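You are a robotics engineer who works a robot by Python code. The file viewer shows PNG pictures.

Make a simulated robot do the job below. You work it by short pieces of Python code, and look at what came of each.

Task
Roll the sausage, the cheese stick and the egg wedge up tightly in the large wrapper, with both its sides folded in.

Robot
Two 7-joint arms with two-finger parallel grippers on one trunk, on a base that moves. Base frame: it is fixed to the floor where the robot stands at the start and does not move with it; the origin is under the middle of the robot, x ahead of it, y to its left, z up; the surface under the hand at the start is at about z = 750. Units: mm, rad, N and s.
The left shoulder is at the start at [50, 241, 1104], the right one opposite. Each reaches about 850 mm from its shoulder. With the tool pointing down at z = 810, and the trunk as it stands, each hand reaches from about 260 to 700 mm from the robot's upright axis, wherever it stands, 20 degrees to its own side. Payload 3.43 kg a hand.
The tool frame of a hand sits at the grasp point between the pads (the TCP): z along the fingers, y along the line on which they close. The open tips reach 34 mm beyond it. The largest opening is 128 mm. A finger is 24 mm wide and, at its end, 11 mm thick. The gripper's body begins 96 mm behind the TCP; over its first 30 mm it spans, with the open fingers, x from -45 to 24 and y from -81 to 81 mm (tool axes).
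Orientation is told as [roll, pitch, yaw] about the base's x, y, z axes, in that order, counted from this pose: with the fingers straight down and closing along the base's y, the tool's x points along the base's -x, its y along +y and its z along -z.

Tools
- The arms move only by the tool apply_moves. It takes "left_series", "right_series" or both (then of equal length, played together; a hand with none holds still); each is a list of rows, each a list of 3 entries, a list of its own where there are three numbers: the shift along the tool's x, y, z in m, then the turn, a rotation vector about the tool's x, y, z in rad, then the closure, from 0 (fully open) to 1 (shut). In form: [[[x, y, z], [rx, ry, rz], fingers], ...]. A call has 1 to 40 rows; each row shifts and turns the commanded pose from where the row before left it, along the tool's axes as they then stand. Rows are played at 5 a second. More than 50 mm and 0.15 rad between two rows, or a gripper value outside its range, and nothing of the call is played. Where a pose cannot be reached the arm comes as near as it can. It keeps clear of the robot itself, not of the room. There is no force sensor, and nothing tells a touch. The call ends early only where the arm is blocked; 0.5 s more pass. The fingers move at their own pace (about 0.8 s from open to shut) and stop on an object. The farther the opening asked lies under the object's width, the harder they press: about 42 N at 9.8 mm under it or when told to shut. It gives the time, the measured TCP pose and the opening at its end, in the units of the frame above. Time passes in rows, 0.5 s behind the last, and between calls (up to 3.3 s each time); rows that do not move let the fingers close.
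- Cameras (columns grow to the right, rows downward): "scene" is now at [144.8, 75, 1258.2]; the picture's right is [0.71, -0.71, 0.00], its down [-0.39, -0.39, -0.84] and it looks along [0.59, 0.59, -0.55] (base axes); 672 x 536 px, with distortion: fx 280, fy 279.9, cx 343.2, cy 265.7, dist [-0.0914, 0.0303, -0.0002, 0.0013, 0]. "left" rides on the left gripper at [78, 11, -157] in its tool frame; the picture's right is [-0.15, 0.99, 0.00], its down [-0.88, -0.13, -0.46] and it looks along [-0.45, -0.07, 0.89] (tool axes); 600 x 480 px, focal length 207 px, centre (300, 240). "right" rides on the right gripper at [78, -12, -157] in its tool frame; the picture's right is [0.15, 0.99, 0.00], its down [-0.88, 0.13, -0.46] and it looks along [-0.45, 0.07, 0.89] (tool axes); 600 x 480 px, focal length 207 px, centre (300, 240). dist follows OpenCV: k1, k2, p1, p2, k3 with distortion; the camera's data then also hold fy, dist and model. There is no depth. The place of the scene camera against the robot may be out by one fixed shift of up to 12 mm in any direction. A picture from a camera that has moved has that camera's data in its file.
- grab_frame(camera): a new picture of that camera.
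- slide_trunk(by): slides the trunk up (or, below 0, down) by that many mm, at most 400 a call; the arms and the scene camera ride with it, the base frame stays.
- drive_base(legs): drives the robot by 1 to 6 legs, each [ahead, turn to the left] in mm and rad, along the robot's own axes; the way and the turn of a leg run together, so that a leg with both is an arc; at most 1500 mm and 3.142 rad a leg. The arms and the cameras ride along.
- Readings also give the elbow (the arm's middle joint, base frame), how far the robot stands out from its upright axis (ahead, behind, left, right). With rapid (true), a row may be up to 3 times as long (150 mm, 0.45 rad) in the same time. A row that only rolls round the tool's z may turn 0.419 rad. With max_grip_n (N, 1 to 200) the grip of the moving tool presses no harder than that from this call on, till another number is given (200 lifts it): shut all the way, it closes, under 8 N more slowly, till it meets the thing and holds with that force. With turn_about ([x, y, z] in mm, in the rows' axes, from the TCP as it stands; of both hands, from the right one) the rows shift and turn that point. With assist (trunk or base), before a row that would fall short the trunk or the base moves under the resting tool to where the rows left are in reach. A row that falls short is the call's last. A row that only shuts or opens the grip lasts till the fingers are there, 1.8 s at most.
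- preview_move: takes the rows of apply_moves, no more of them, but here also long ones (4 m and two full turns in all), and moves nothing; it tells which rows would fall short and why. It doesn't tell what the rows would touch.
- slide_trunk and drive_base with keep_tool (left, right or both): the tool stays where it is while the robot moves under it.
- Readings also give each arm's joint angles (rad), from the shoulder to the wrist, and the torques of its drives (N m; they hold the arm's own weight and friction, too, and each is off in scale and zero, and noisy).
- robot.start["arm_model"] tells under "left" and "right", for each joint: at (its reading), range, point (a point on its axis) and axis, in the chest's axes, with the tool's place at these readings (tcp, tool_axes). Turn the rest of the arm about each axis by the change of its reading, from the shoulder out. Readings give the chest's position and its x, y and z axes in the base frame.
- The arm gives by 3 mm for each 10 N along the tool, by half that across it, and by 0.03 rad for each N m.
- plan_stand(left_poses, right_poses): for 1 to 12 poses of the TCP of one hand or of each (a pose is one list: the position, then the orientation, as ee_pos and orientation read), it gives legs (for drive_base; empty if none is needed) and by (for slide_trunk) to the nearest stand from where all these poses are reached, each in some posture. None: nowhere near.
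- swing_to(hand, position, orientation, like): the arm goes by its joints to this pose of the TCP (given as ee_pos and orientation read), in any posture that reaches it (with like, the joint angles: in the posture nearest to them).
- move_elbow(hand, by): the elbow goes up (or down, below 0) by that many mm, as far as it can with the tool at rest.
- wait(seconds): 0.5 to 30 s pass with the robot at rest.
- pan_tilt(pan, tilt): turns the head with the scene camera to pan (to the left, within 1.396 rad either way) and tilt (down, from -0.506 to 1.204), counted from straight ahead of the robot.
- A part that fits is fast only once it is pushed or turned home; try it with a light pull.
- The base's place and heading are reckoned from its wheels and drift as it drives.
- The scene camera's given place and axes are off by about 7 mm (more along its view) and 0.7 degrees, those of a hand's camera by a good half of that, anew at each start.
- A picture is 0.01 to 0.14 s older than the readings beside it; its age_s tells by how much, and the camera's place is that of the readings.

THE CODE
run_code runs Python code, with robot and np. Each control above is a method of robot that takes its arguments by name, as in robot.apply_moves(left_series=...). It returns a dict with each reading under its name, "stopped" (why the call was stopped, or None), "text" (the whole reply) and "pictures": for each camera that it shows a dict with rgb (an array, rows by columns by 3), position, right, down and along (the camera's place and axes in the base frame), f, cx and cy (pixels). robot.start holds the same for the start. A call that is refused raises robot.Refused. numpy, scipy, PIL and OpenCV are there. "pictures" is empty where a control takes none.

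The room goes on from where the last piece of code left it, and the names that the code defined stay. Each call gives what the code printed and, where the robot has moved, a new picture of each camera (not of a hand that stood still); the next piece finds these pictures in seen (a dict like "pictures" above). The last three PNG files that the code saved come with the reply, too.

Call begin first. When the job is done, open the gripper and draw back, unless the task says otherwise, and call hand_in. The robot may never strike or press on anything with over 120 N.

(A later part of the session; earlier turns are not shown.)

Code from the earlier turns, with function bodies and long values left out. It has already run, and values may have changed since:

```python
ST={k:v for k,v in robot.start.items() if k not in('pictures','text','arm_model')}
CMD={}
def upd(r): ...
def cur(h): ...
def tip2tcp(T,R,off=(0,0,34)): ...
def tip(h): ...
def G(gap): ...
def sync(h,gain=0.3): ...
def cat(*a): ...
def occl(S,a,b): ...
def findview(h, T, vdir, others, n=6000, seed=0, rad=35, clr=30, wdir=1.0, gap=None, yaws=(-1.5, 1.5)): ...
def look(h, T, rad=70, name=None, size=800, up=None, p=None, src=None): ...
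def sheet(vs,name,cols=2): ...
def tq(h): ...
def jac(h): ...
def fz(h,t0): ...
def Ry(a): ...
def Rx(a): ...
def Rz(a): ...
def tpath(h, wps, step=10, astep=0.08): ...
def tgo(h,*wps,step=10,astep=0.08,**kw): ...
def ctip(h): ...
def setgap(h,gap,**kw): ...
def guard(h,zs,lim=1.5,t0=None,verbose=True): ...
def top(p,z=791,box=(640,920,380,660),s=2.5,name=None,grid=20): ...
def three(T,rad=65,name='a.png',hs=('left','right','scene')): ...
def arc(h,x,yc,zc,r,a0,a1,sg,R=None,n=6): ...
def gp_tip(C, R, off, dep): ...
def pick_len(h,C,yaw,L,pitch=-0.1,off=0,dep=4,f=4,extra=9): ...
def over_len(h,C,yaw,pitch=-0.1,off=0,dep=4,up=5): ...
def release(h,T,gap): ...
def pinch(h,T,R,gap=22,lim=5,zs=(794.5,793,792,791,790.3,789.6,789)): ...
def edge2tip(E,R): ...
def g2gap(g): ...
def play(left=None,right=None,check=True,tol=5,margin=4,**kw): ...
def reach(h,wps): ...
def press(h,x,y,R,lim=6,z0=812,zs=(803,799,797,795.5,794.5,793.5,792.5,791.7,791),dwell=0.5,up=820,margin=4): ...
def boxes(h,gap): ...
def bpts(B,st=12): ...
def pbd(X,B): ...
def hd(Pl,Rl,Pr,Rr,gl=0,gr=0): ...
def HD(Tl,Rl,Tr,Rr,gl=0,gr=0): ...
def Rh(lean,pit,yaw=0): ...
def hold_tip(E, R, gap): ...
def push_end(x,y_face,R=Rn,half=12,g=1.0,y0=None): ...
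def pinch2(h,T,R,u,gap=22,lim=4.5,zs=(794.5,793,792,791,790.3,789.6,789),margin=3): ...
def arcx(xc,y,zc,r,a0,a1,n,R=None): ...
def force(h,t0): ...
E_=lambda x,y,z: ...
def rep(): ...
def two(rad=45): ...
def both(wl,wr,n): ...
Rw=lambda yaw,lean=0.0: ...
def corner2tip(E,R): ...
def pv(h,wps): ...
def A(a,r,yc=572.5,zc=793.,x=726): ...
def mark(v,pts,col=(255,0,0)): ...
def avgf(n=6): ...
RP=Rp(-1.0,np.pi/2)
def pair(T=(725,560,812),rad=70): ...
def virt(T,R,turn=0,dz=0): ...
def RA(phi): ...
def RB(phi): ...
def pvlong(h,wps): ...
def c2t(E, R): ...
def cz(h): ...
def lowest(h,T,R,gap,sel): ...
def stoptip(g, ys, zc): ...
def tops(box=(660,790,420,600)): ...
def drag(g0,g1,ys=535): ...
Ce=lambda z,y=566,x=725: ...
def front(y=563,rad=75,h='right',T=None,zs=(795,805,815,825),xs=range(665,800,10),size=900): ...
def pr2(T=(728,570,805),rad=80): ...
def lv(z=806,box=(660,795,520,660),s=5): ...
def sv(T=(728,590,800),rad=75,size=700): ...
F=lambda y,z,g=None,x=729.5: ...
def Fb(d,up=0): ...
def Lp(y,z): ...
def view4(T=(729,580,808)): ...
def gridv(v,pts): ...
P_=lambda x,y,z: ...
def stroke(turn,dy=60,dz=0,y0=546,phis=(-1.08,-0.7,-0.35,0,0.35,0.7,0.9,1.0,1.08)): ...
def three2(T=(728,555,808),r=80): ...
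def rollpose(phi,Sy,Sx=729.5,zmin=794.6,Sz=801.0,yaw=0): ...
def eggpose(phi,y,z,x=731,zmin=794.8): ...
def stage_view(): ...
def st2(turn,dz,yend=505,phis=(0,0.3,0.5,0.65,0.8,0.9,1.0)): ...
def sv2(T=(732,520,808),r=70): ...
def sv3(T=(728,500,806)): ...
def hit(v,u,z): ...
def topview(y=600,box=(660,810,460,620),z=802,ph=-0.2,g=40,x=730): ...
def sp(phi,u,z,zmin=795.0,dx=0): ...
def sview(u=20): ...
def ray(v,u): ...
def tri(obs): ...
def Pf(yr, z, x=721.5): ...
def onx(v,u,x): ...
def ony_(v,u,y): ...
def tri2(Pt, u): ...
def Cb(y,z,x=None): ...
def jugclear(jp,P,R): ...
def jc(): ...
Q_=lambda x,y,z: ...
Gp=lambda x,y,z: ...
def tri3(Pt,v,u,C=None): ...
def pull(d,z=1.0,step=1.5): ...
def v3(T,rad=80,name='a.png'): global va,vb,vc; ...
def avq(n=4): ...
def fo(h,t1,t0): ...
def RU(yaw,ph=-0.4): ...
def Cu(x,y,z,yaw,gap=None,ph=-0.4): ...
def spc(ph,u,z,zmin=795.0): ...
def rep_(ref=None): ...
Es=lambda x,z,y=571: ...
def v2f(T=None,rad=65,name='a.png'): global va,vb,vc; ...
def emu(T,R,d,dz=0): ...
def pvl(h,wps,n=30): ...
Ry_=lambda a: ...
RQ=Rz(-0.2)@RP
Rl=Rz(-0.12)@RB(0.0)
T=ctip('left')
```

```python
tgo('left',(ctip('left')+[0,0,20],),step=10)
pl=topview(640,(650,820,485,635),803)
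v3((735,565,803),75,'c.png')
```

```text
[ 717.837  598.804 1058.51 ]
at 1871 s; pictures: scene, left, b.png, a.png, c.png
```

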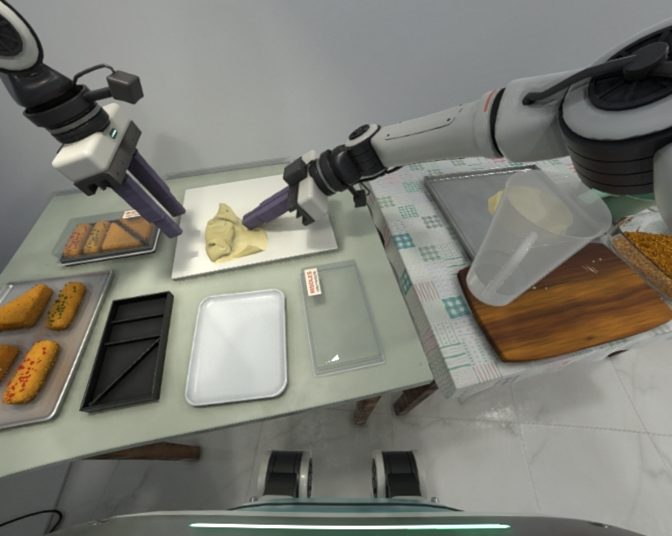

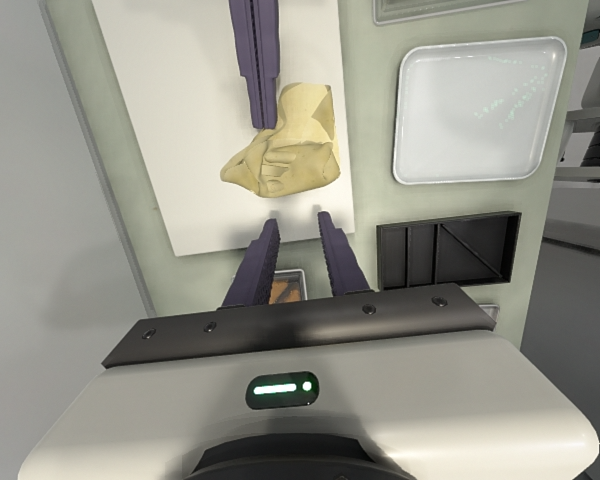

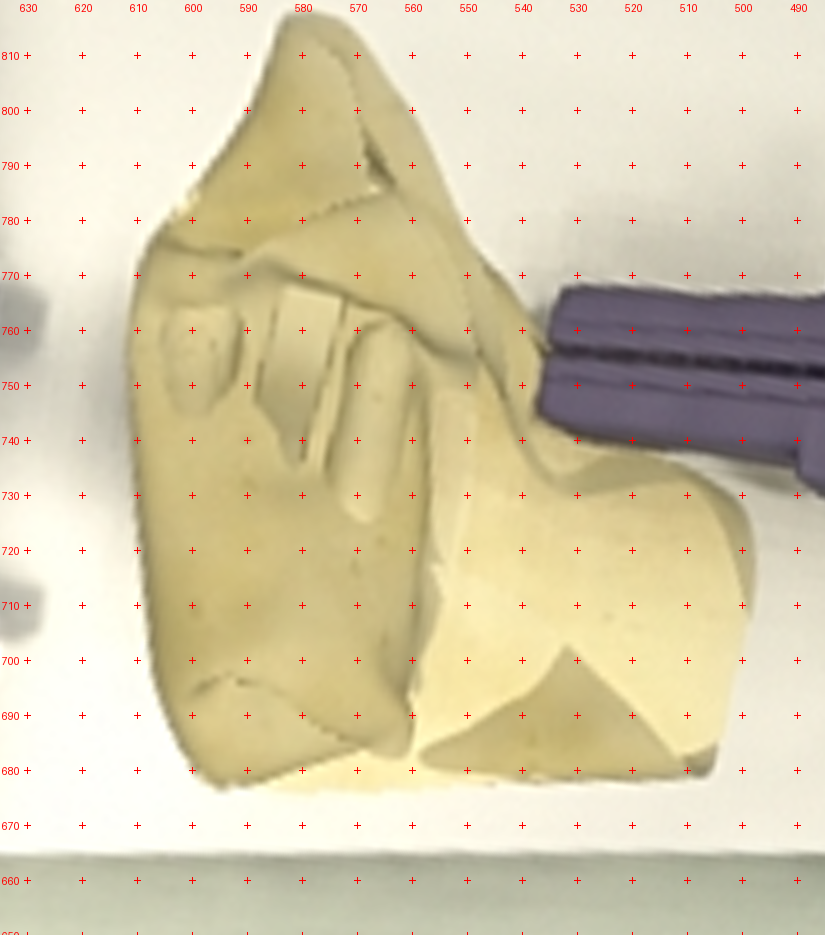

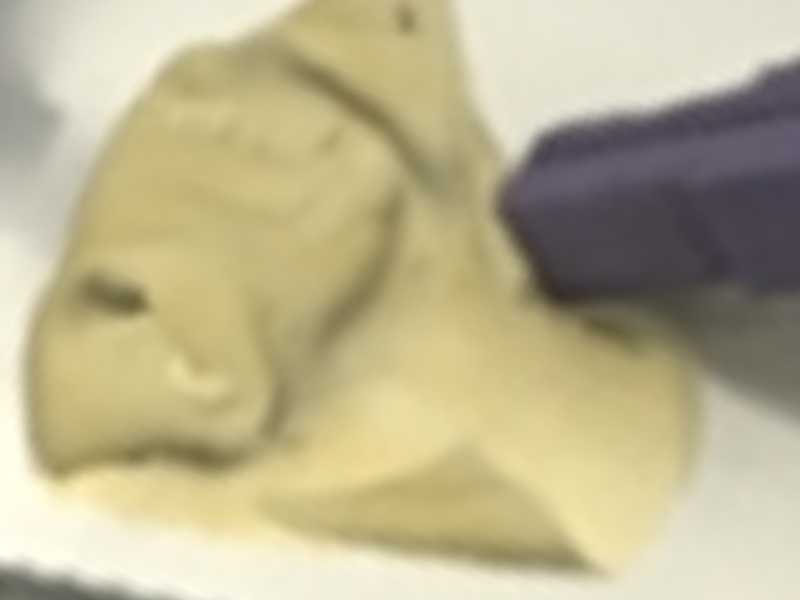

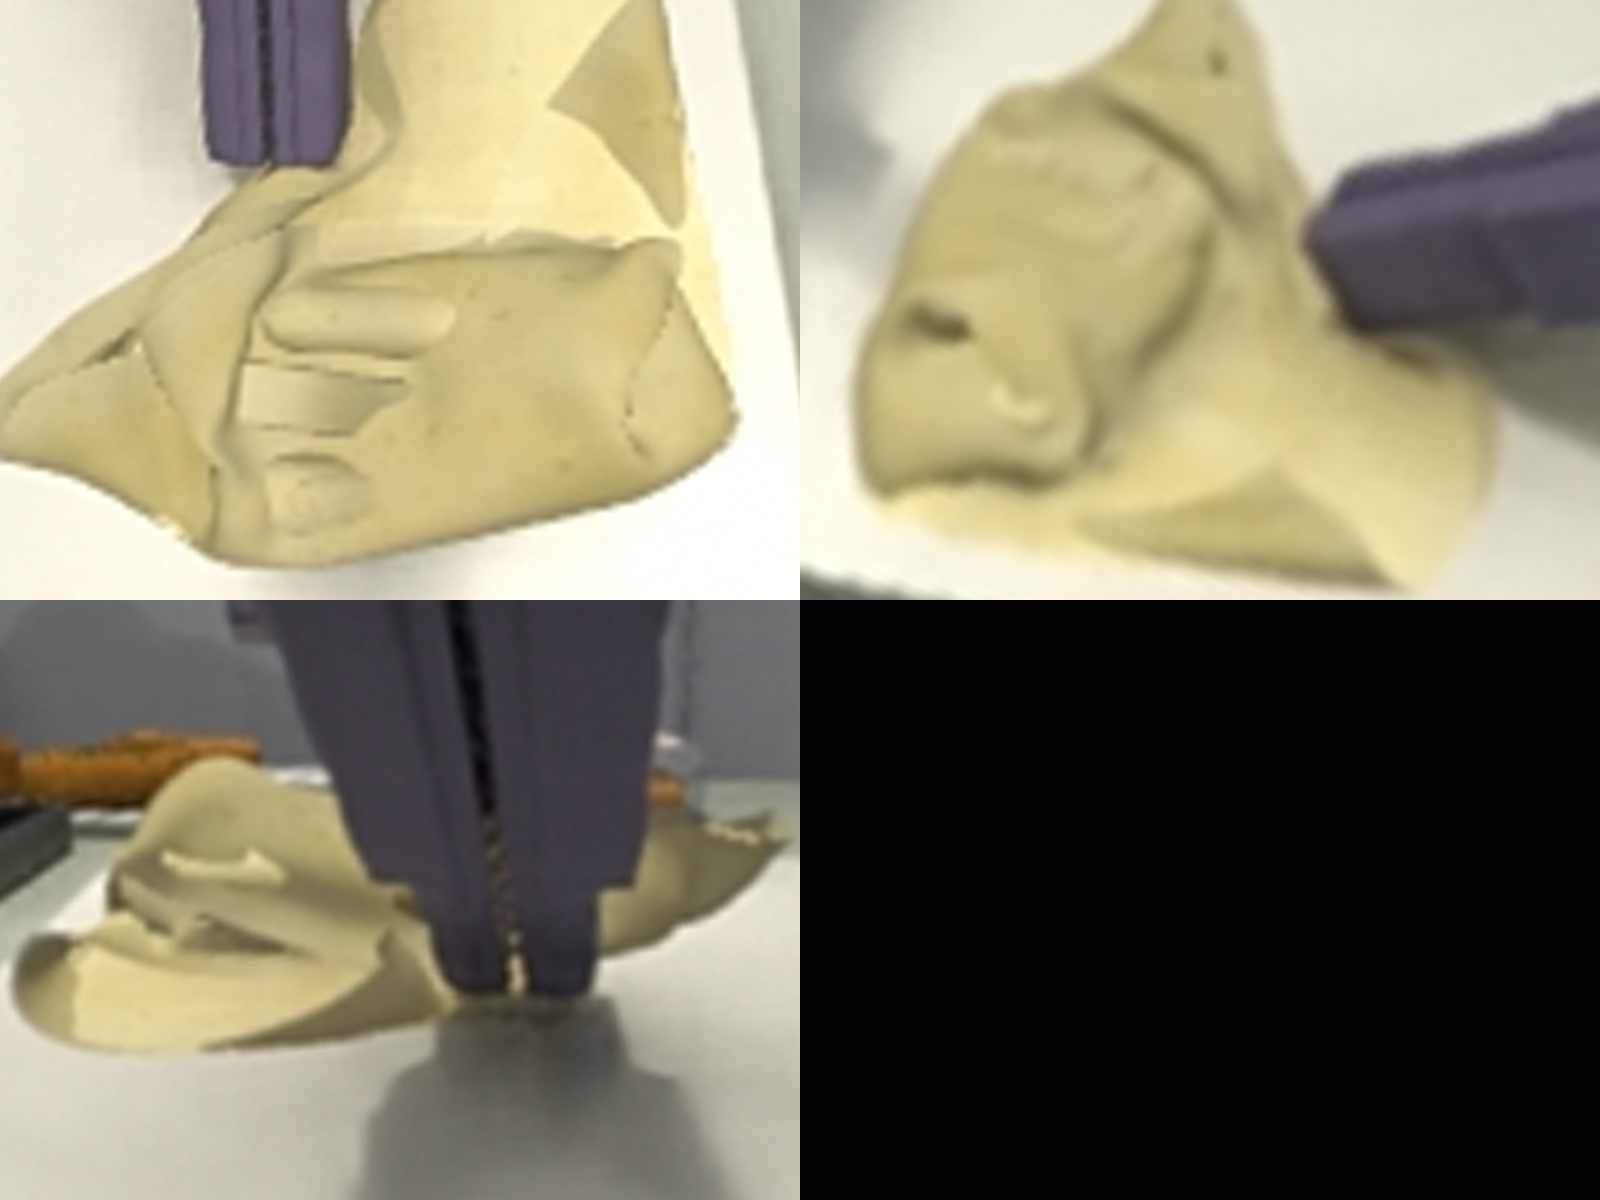

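```python
CMD.pop('left',None)
Rl=Rz(-0.12)@RB(0.05)
tgo('left',([724,560,850],Rl,1.0),([720,534,825],Rl,1.0),step=12,max_grip_n=200)
tgo('left',([720,534,797],),step=6)
tgo('left',([721,547,797],),step=3)
print(tip('left'))
v3((730,560,803),70,'a.png')
tgo('left',([721,548,806],),([721,551,813],),step=3)
v3((730,560,803),70,'b.png')
```

```text
Traceback (most recent call last):
  File "code374", line 3, in <module>
    tgo('left',([724,560,850],Rl,1.0),([720,534,825],Rl,1.0),step=12,max_grip_n=200)
    ~~~^^^^^^^^^^^^^^^^^^^^^^^^^^^^^^^^^^^^^^^^^^^^^^^^^^^^^^^^^^^^^^^^^^^^^^^^^^^^^
  File "code30", line 14, in tgo
    def tgo(h,*wps,step=10,astep=0.08,**kw): return play(**{h:tpath(h,wps,step,astep)},**kw)
                                                    ~~~~^^^^^^^^^^^^^^^^^^^^^^^^^^^^^^^^^^^^
  File "code108", line 14, in play
    if d<margin and d<d0-0.5: raise RuntimeError('hands too near: %.1f at row %d'%(d,i))
                              ^^^^^^^^^^^^^^^^^^^^^^^^^^^^^^^^^^^^^^^^^^^^^^^^^^^^^^^^^^
RuntimeError: hands too near: 2.7 at row 9
at 1871 s; pictures: none, as the robot has not moved
```

```python
def hdl(T,R,gap=0): return round(hd(tip2tcp(np.array(T,float),R),R,*cur('right'),gap,0),1)
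for ph in (0.05,0,-0.1):
    Rl=Rz(-0.12)@RB(ph)
    print(ph,[[hdl((x,y,z),Rl) for (y,z) in ((534,825),(538,825),(536,797),(547,797))] for x in (720,716,712)])
```

```text
0.05 [[np.float64(0.2), np.float64(1.0), np.float64(-6.3), np.float64(2.6)], [np.float64(4.2), np.float64(4.9), np.float64(-3.2), np.float64(4.2)], [np.float64(8.1), np.float64(8.9), np.float64(0.7), np.float64(4.5)]]
0 [[np.float64(0.3), np.float64(1.1), np.float64(-4.7), np.float64(2.7)], [np.float64(4.2), np.float64(5.0), np.float64(-2.7), np.float64(5.8)], [np.float64(8.1), np.float64(8.9), np.float64(0.9), np.float64(5.9)]]
-0.1 [[np.float64(0.3), np.float64(1.1), np.float64(-1.5), np.float64(3.3)], [np.float64(4.2), np.float64(5.0), np.float64(-2.0), np.float64(6.9)], [np.float64(8.1), np.float64(8.9), np.float64(1.1), np.float64(8.8)]]
at 1871 s; pictures: none, as the robot has not moved
```

```python
Rl=Rz(-0.12)@RB(-0.05)
print(hdl((714,540,797),Rl))
tgo('left',([720,565,850],Rl,1.0),([714,540,825],Rl,1.0),step=12,max_grip_n=200)
tgo('left',([714,540,797.5],),step=6,margin=1)
tgo('left',([715,548,797.5],),step=3,margin=1)
print(tip('left'))
v3((730,560,803),70,'a.png')
tgo('left',([715,549,806],),([716,552,814],),step=3,margin=1)
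v3((730,560,803),70,'b.png')
```

```text
0.2
Traceback (most recent call last):
  File "code376", line 4, in <module>
    tgo('left',([714,540,797.5],),step=6,margin=1)
    ~~~^^^^^^^^^^^^^^^^^^^^^^^^^^^^^^^^^^^^^^^^^^^
  File "code30", line 14, in tgo
    def tgo(h,*wps,step=10,astep=0.08,**kw): return play(**{h:tpath(h,wps,step,astep)},**kw)
                                                    ~~~~^^^^^^^^^^^^^^^^^^^^^^^^^^^^^^^^^^^^
  File "code108", line 14, in play
    if d<margin and d<d0-0.5: raise RuntimeError('hands too near: %.1f at row %d'%(d,i))
                              ^^^^^^^^^^^^^^^^^^^^^^^^^^^^^^^^^^^^^^^^^^^^^^^^^^^^^^^^^^
RuntimeError: hands too near: -0.1 at row 3
at 1873 s; pictures: scene, left
```

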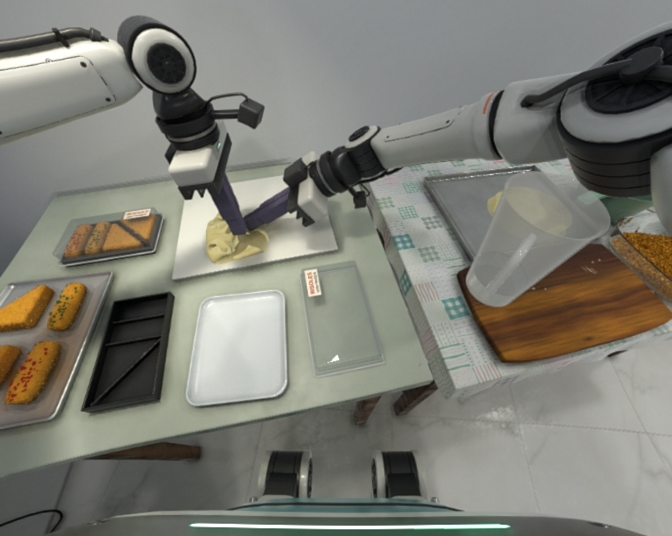

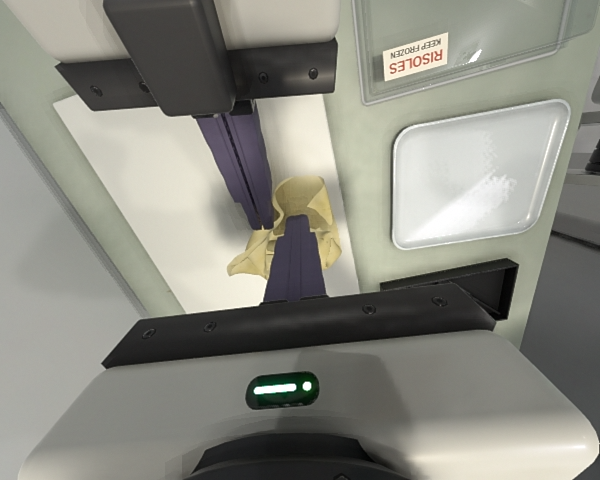

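```python
tgo('left',([714,560,850],),step=12)
CMD.pop('right',None)
tgo('right',Q_(751,527,800),Q_(751,522,822),step=5)
upd(robot.wait(seconds=1.5))
v3((740,555,803),80,'a.png'); print(jc())
```

```text
((60, 102), array([ 472.,  190., 1122.]), array([707., 308., 976.]))
at 1878 s; pictures: scene, right, left, a.png
```

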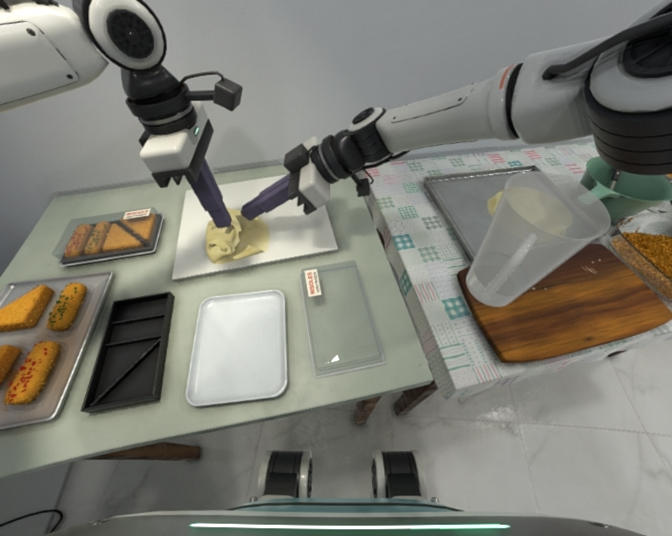

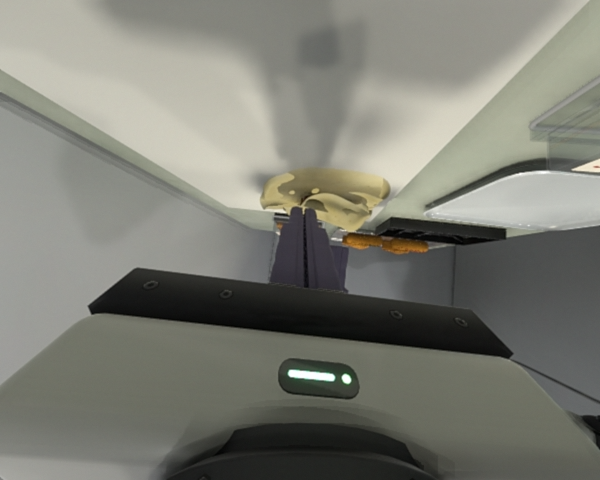

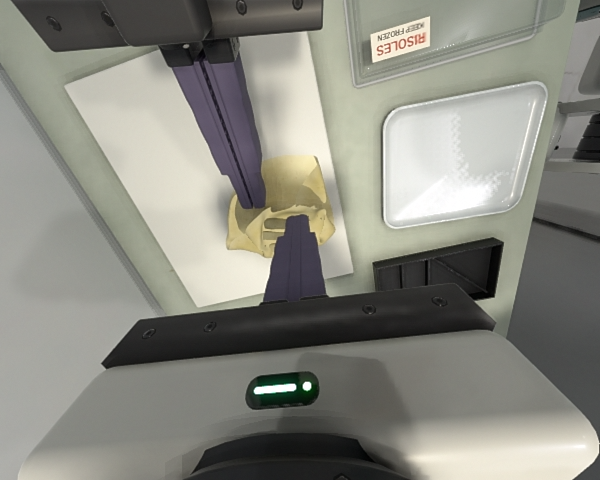

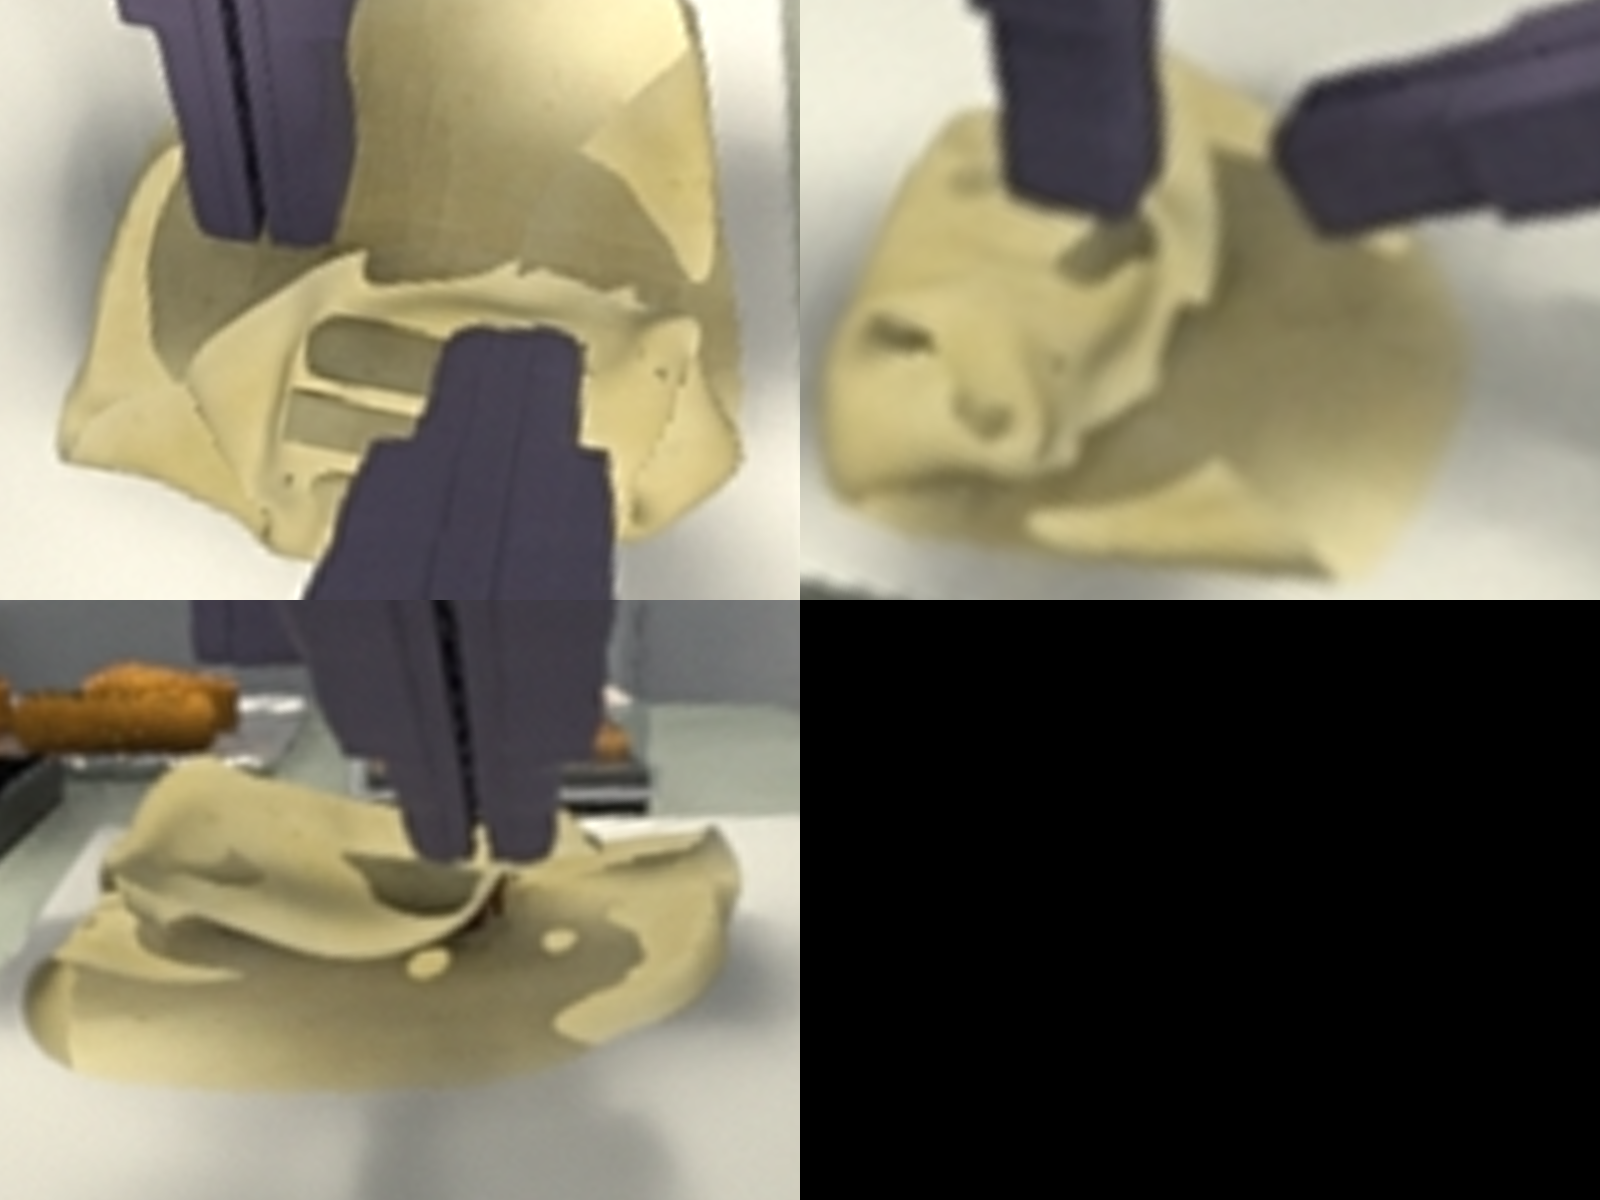

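```python
def pinR(x,y,z0=803,zs=(797,795,794.2,793.6,793.1,792.6,792.1),lim=3.0):
    tgo('right',Q_(x,y,z0),step=8); tgo('right',Q_(x,y,zs[0]),step=4); a0,b0=avq(1)
    for z in zs[1:]:
        tgo('right',Q_(x,y,z),step=3,check=False,tol=8)
        a1,b1=avq(1); f=fo('right',b1,b0)
        if -f[2]>lim: break
    print('pin',x,y,z,tip('right'),f)
tgo('right',Q_(730,505,822),step=10)
pinR(728,505)
CMD.pop('left',None)
pl=topview(640,(650,830,485,635),803)
```

```text
pin 728 505 793.6 [729.899 510.28  803.544] [-0.48 -1.35 -3.68]
[ 718.662  597.412 1063.217]
at 1886 s; pictures: scene, right, left, b.png, a.png
```

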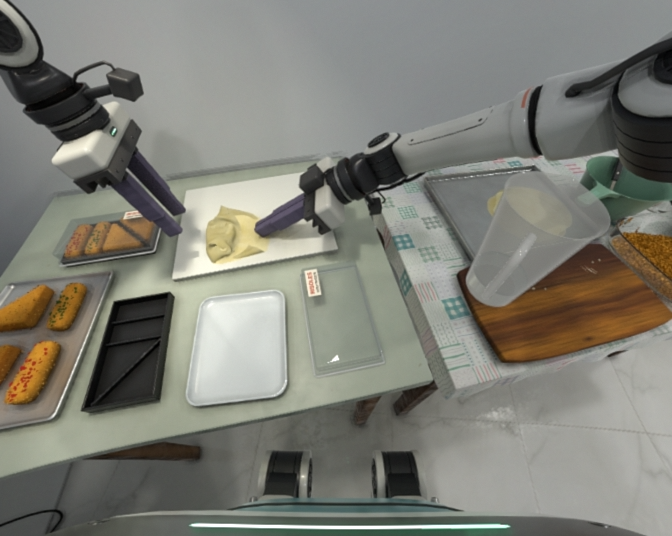

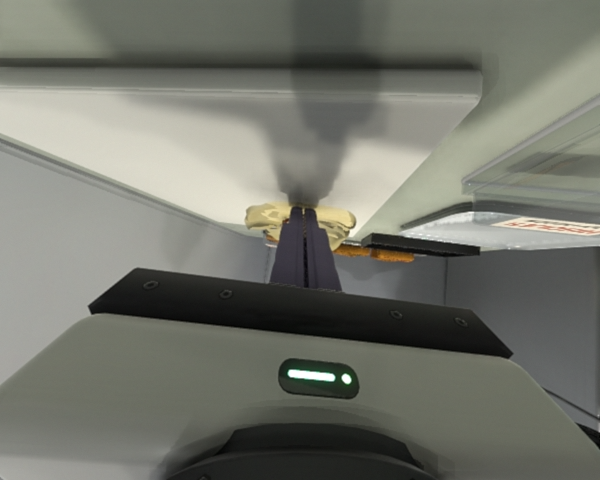

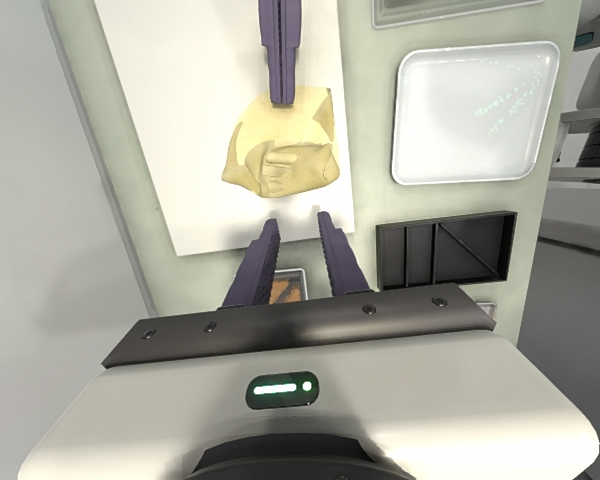

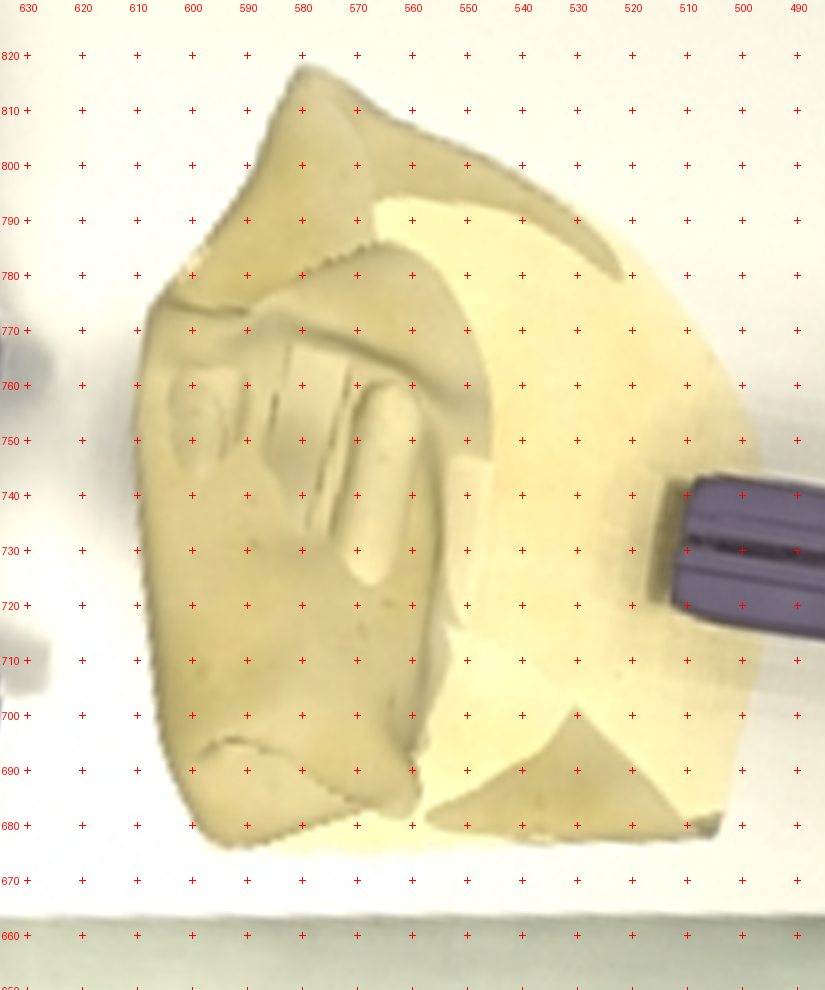

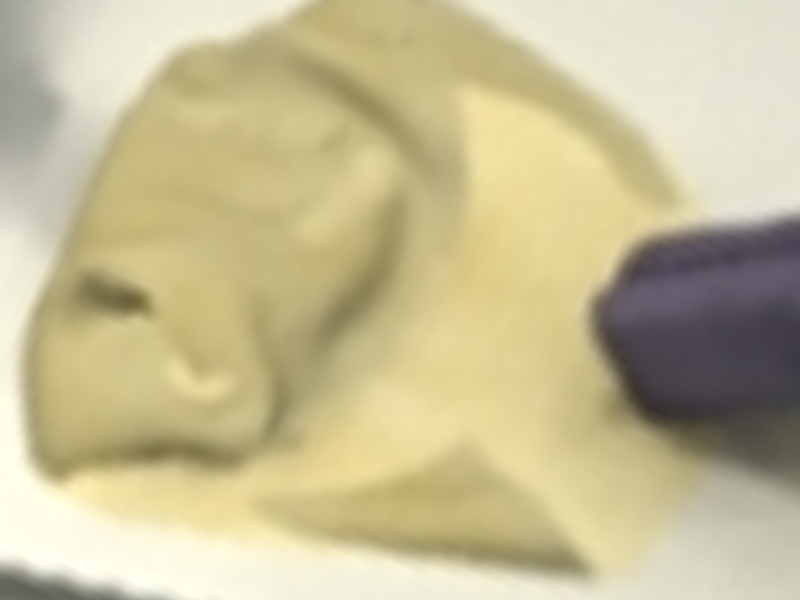

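```python
CMD.pop('left',None)
Rl=Rz(-0.12)@RB(-0.3)
E=np.array([771,553.5,797.5]); T=c2t(E,Rl); print(T,hdl(T,Rl,30))
tgo('left',(T+[0,10,45],Rl,G(30)),(T+[0,0,22],Rl,G(30)),step=12,max_grip_n=200)
tgo('left',(T,),step=5)
print(tip('left'))
v3((765,560,803),60,'a.png')
```

```text
[769.628 542.118 801.046] 20.1
[770.648 543.811 801.429]
at 1890 s; pictures: scene, left, a.png
```

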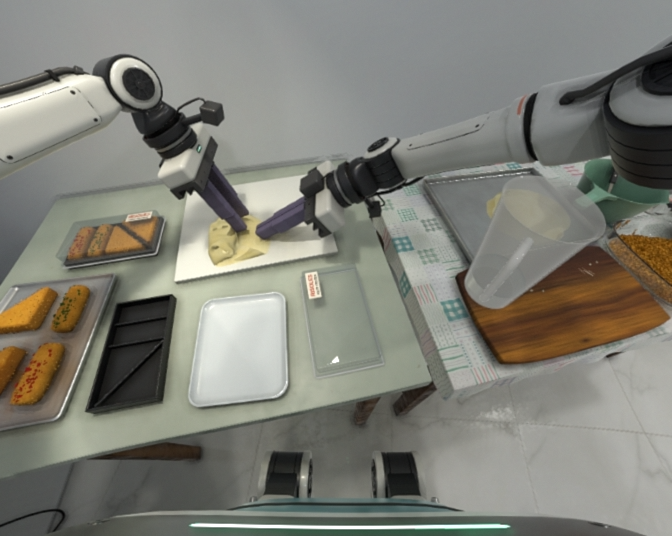

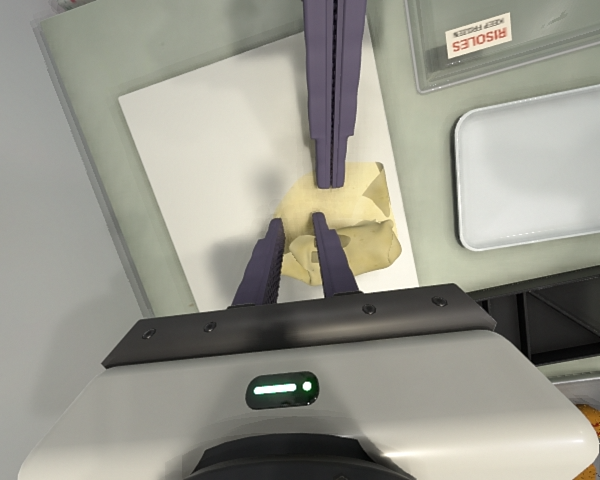

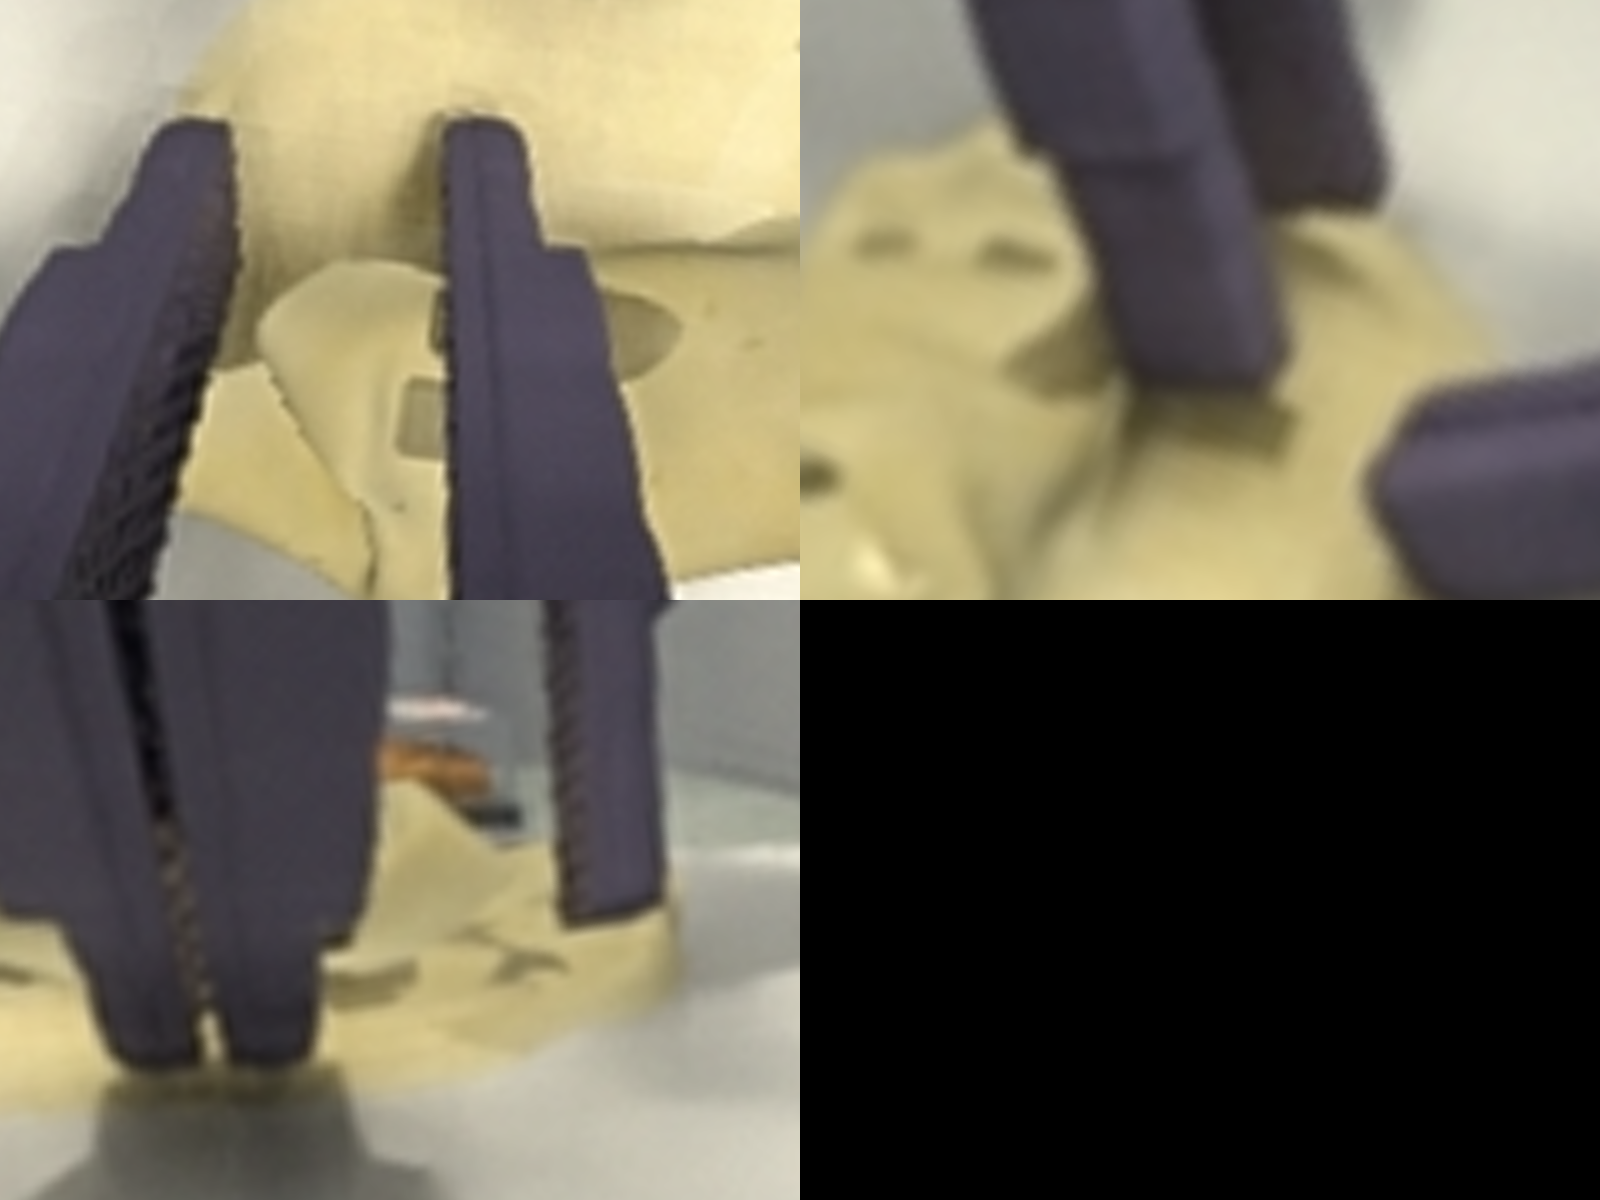

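```python
T=ctip('left')
tgo('left',(T+[0,1,1],None,G(20)),(T+[-1,1.5,2],None,G(10)),step=2,check=False,tol=8,max_grip_n=10)
tgo('left',(T+[-1,1.5,2],None,1.0),(T+[-1,1.5,2],None,1.0),check=False,tol=8); upd(robot.wait(seconds=0.7))
print(ST['left_finger_gap'],tip('left'))
tgo('left',(T+[-3,3,14],),step=4); print(ST['left_finger_gap'])
v3((765,560,806),60,'a.png')
```

```text
0.1 [768.993 543.658 805.109]
0.1
at 1895 s; pictures: scene, left, a.png
```

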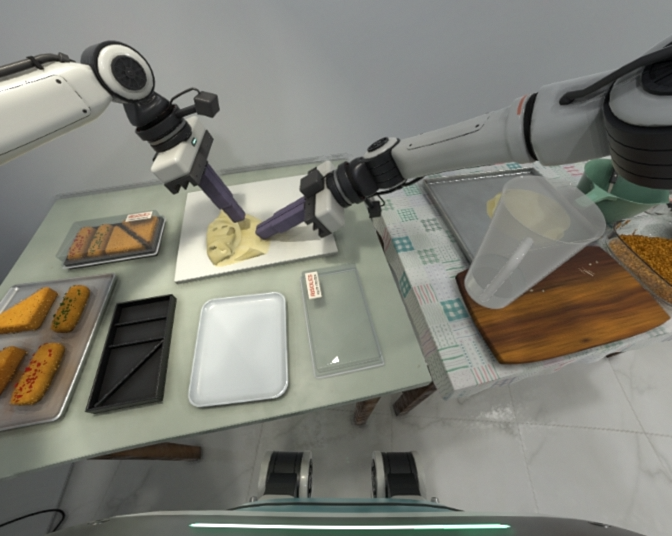

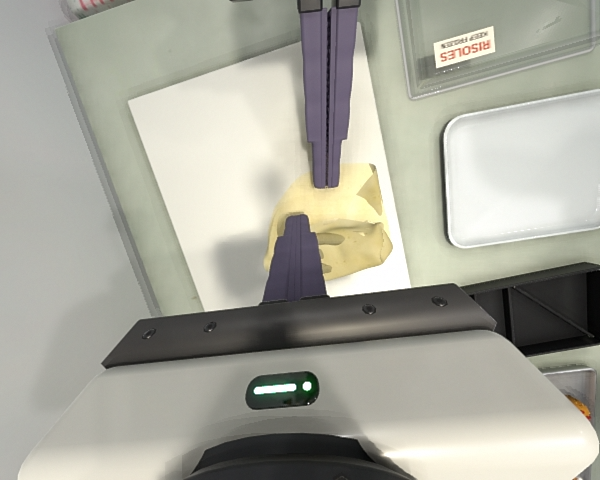

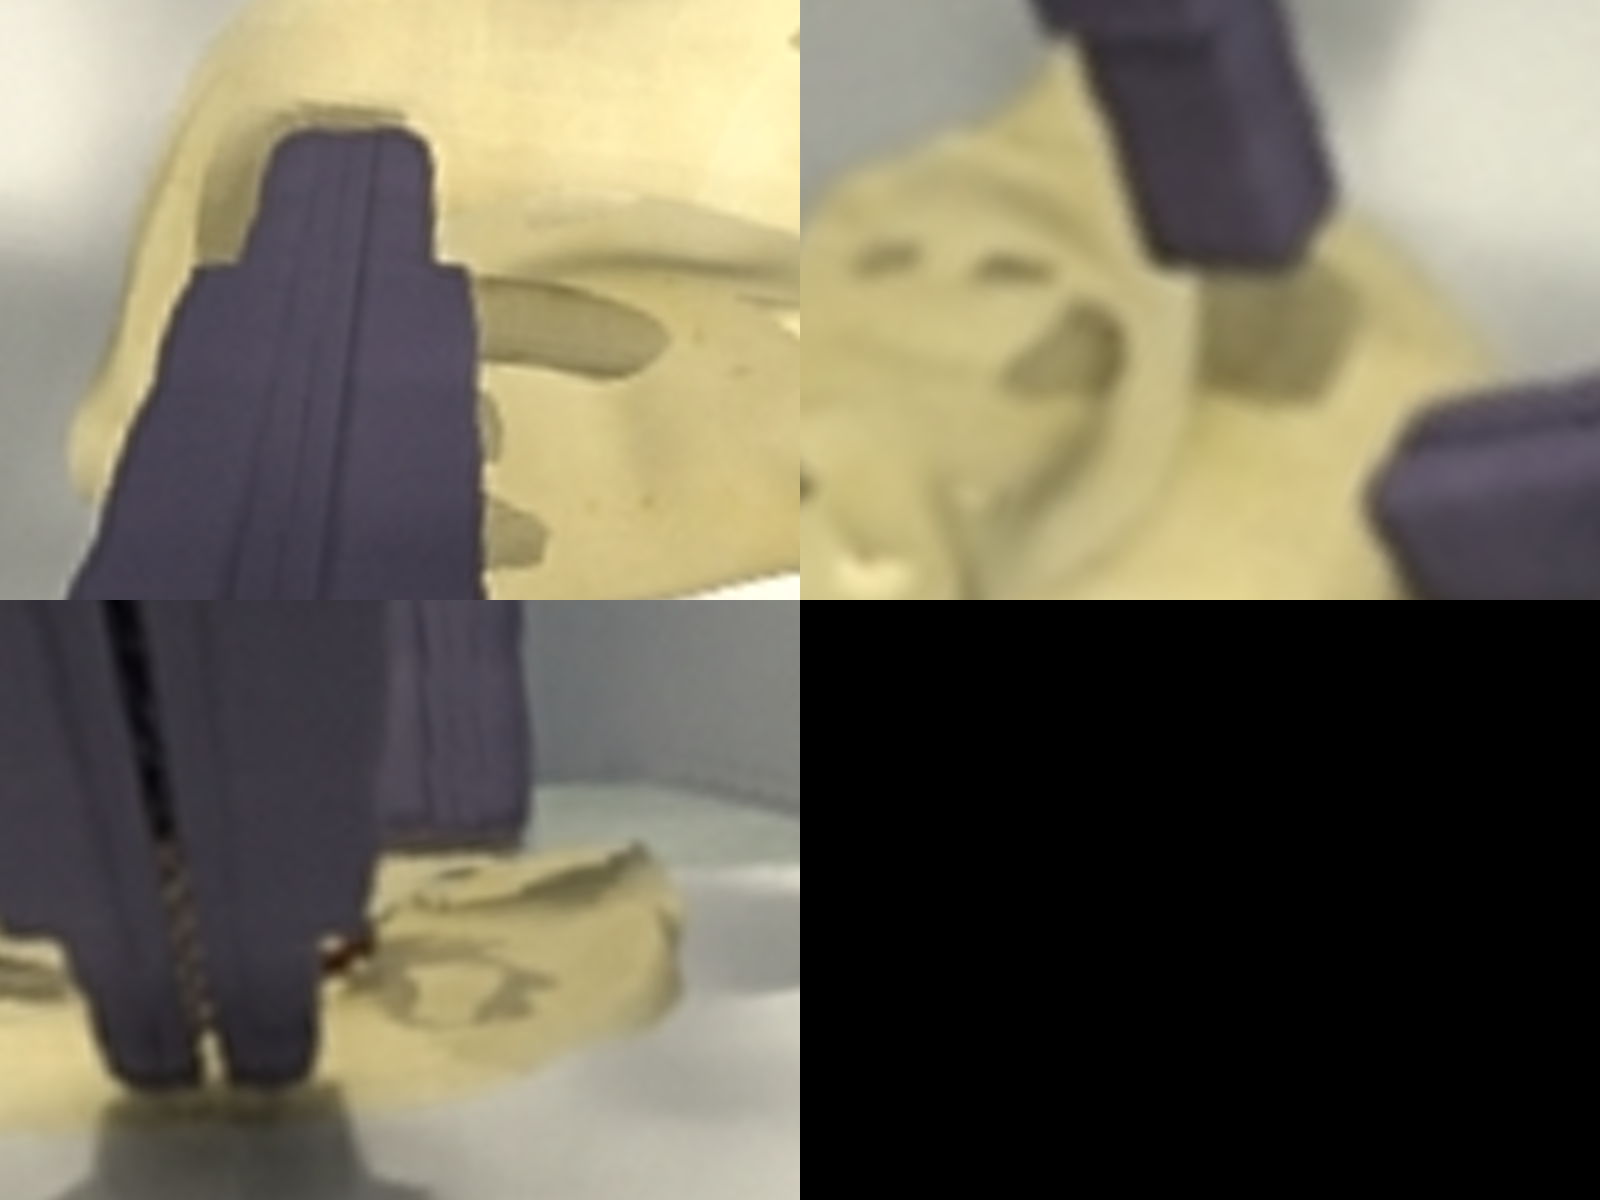

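```python
Rl=Rz(-0.12)@RB(0.0)
print(hdl((780,533,799),Rl))
tgo('left',([775,535,822],Rl,1.0),([779,533,799],),step=6,max_grip_n=200)
tgo('left',([781,556,799],),step=3)
print(tip('left'))
v3((765,570,806),65,'a.png')
```

```text
20.7
[783.055 556.89  798.4  ]
at 1899 s; pictures: scene, left, a.png
```

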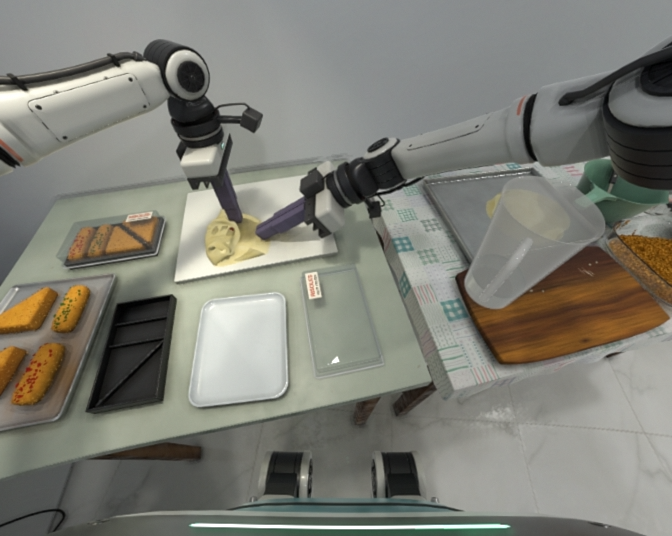

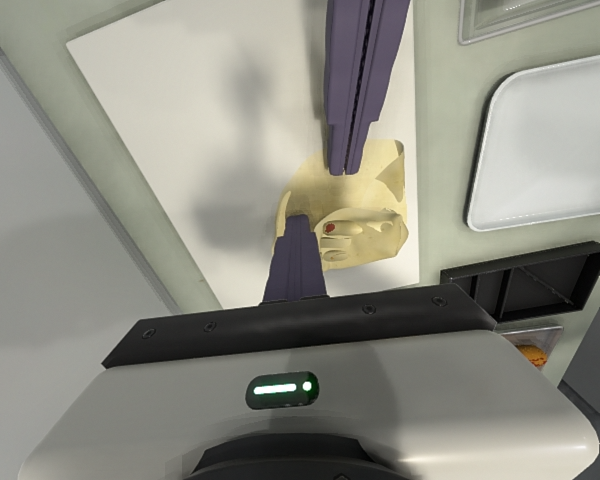

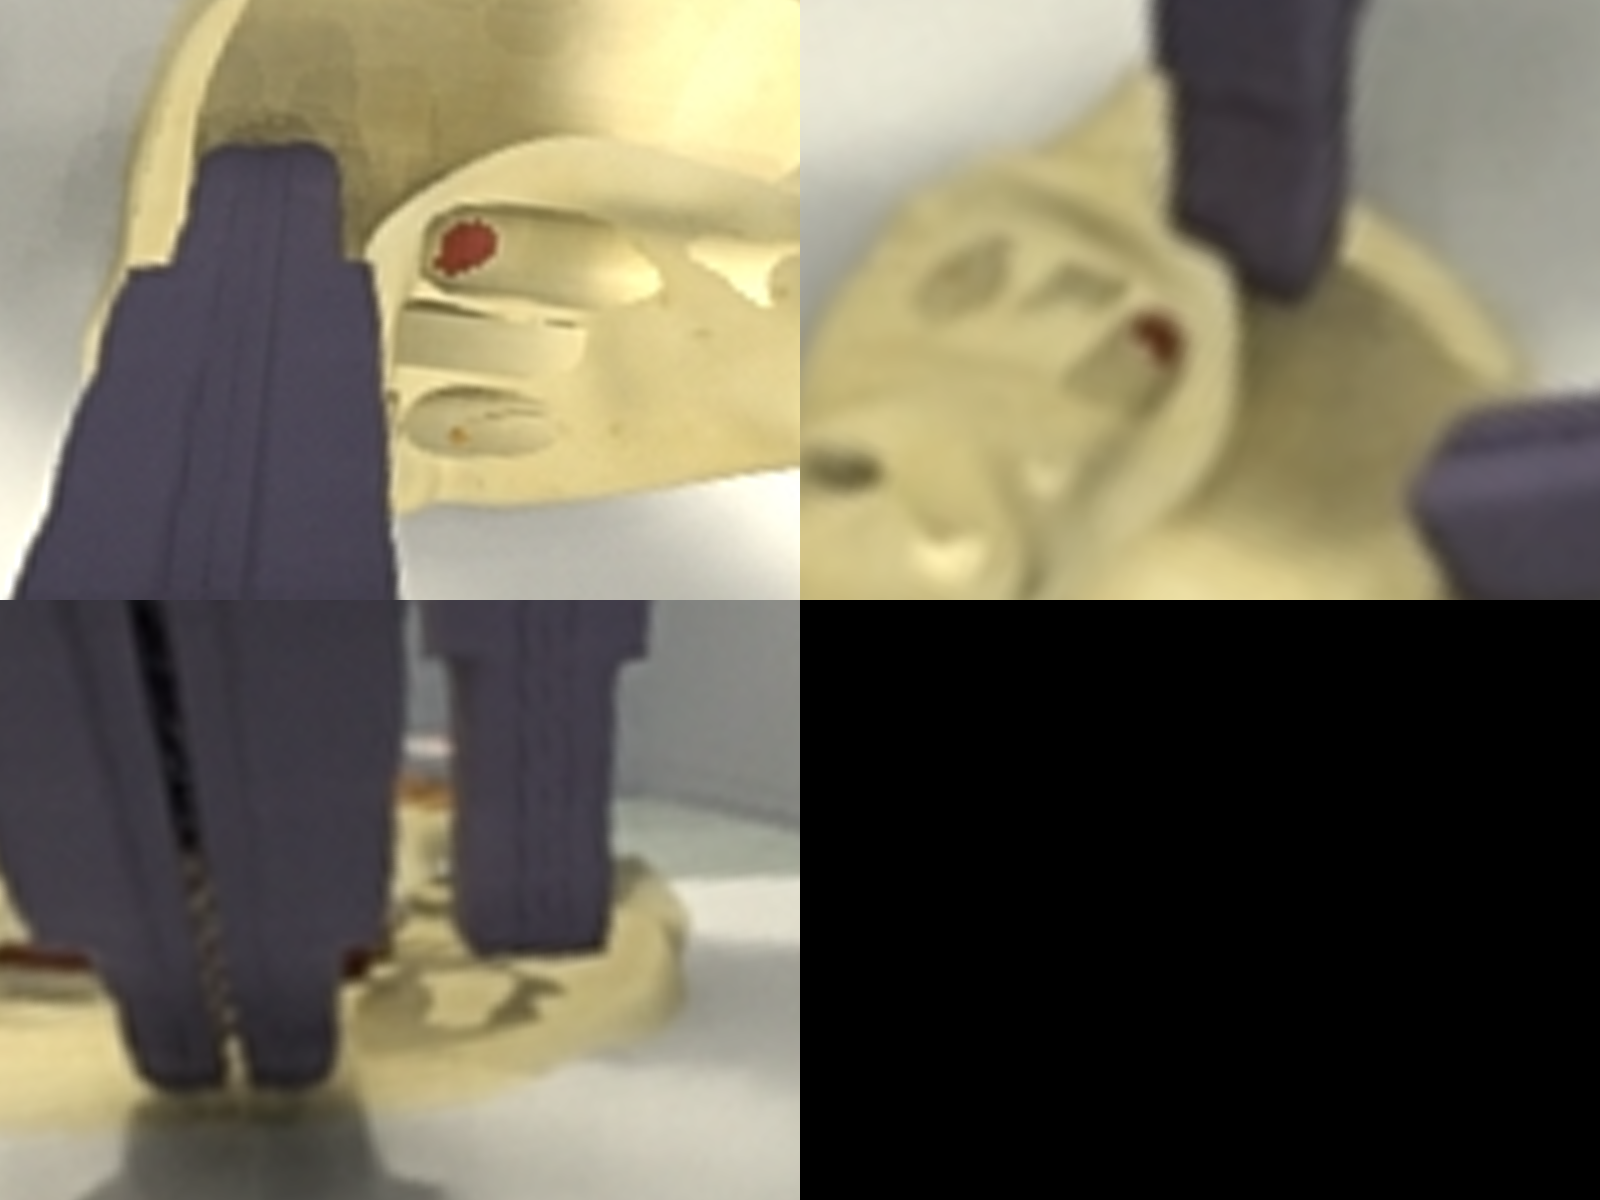

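```python
tgo('left',([783,563,801],),([782,567,812],),step=3)
print(tip('left'))
v3((755,575,808),70,'a.png')
```

```text
[783.955 566.89  812.7  ]
at 1901 s; pictures: scene, left, a.png
```

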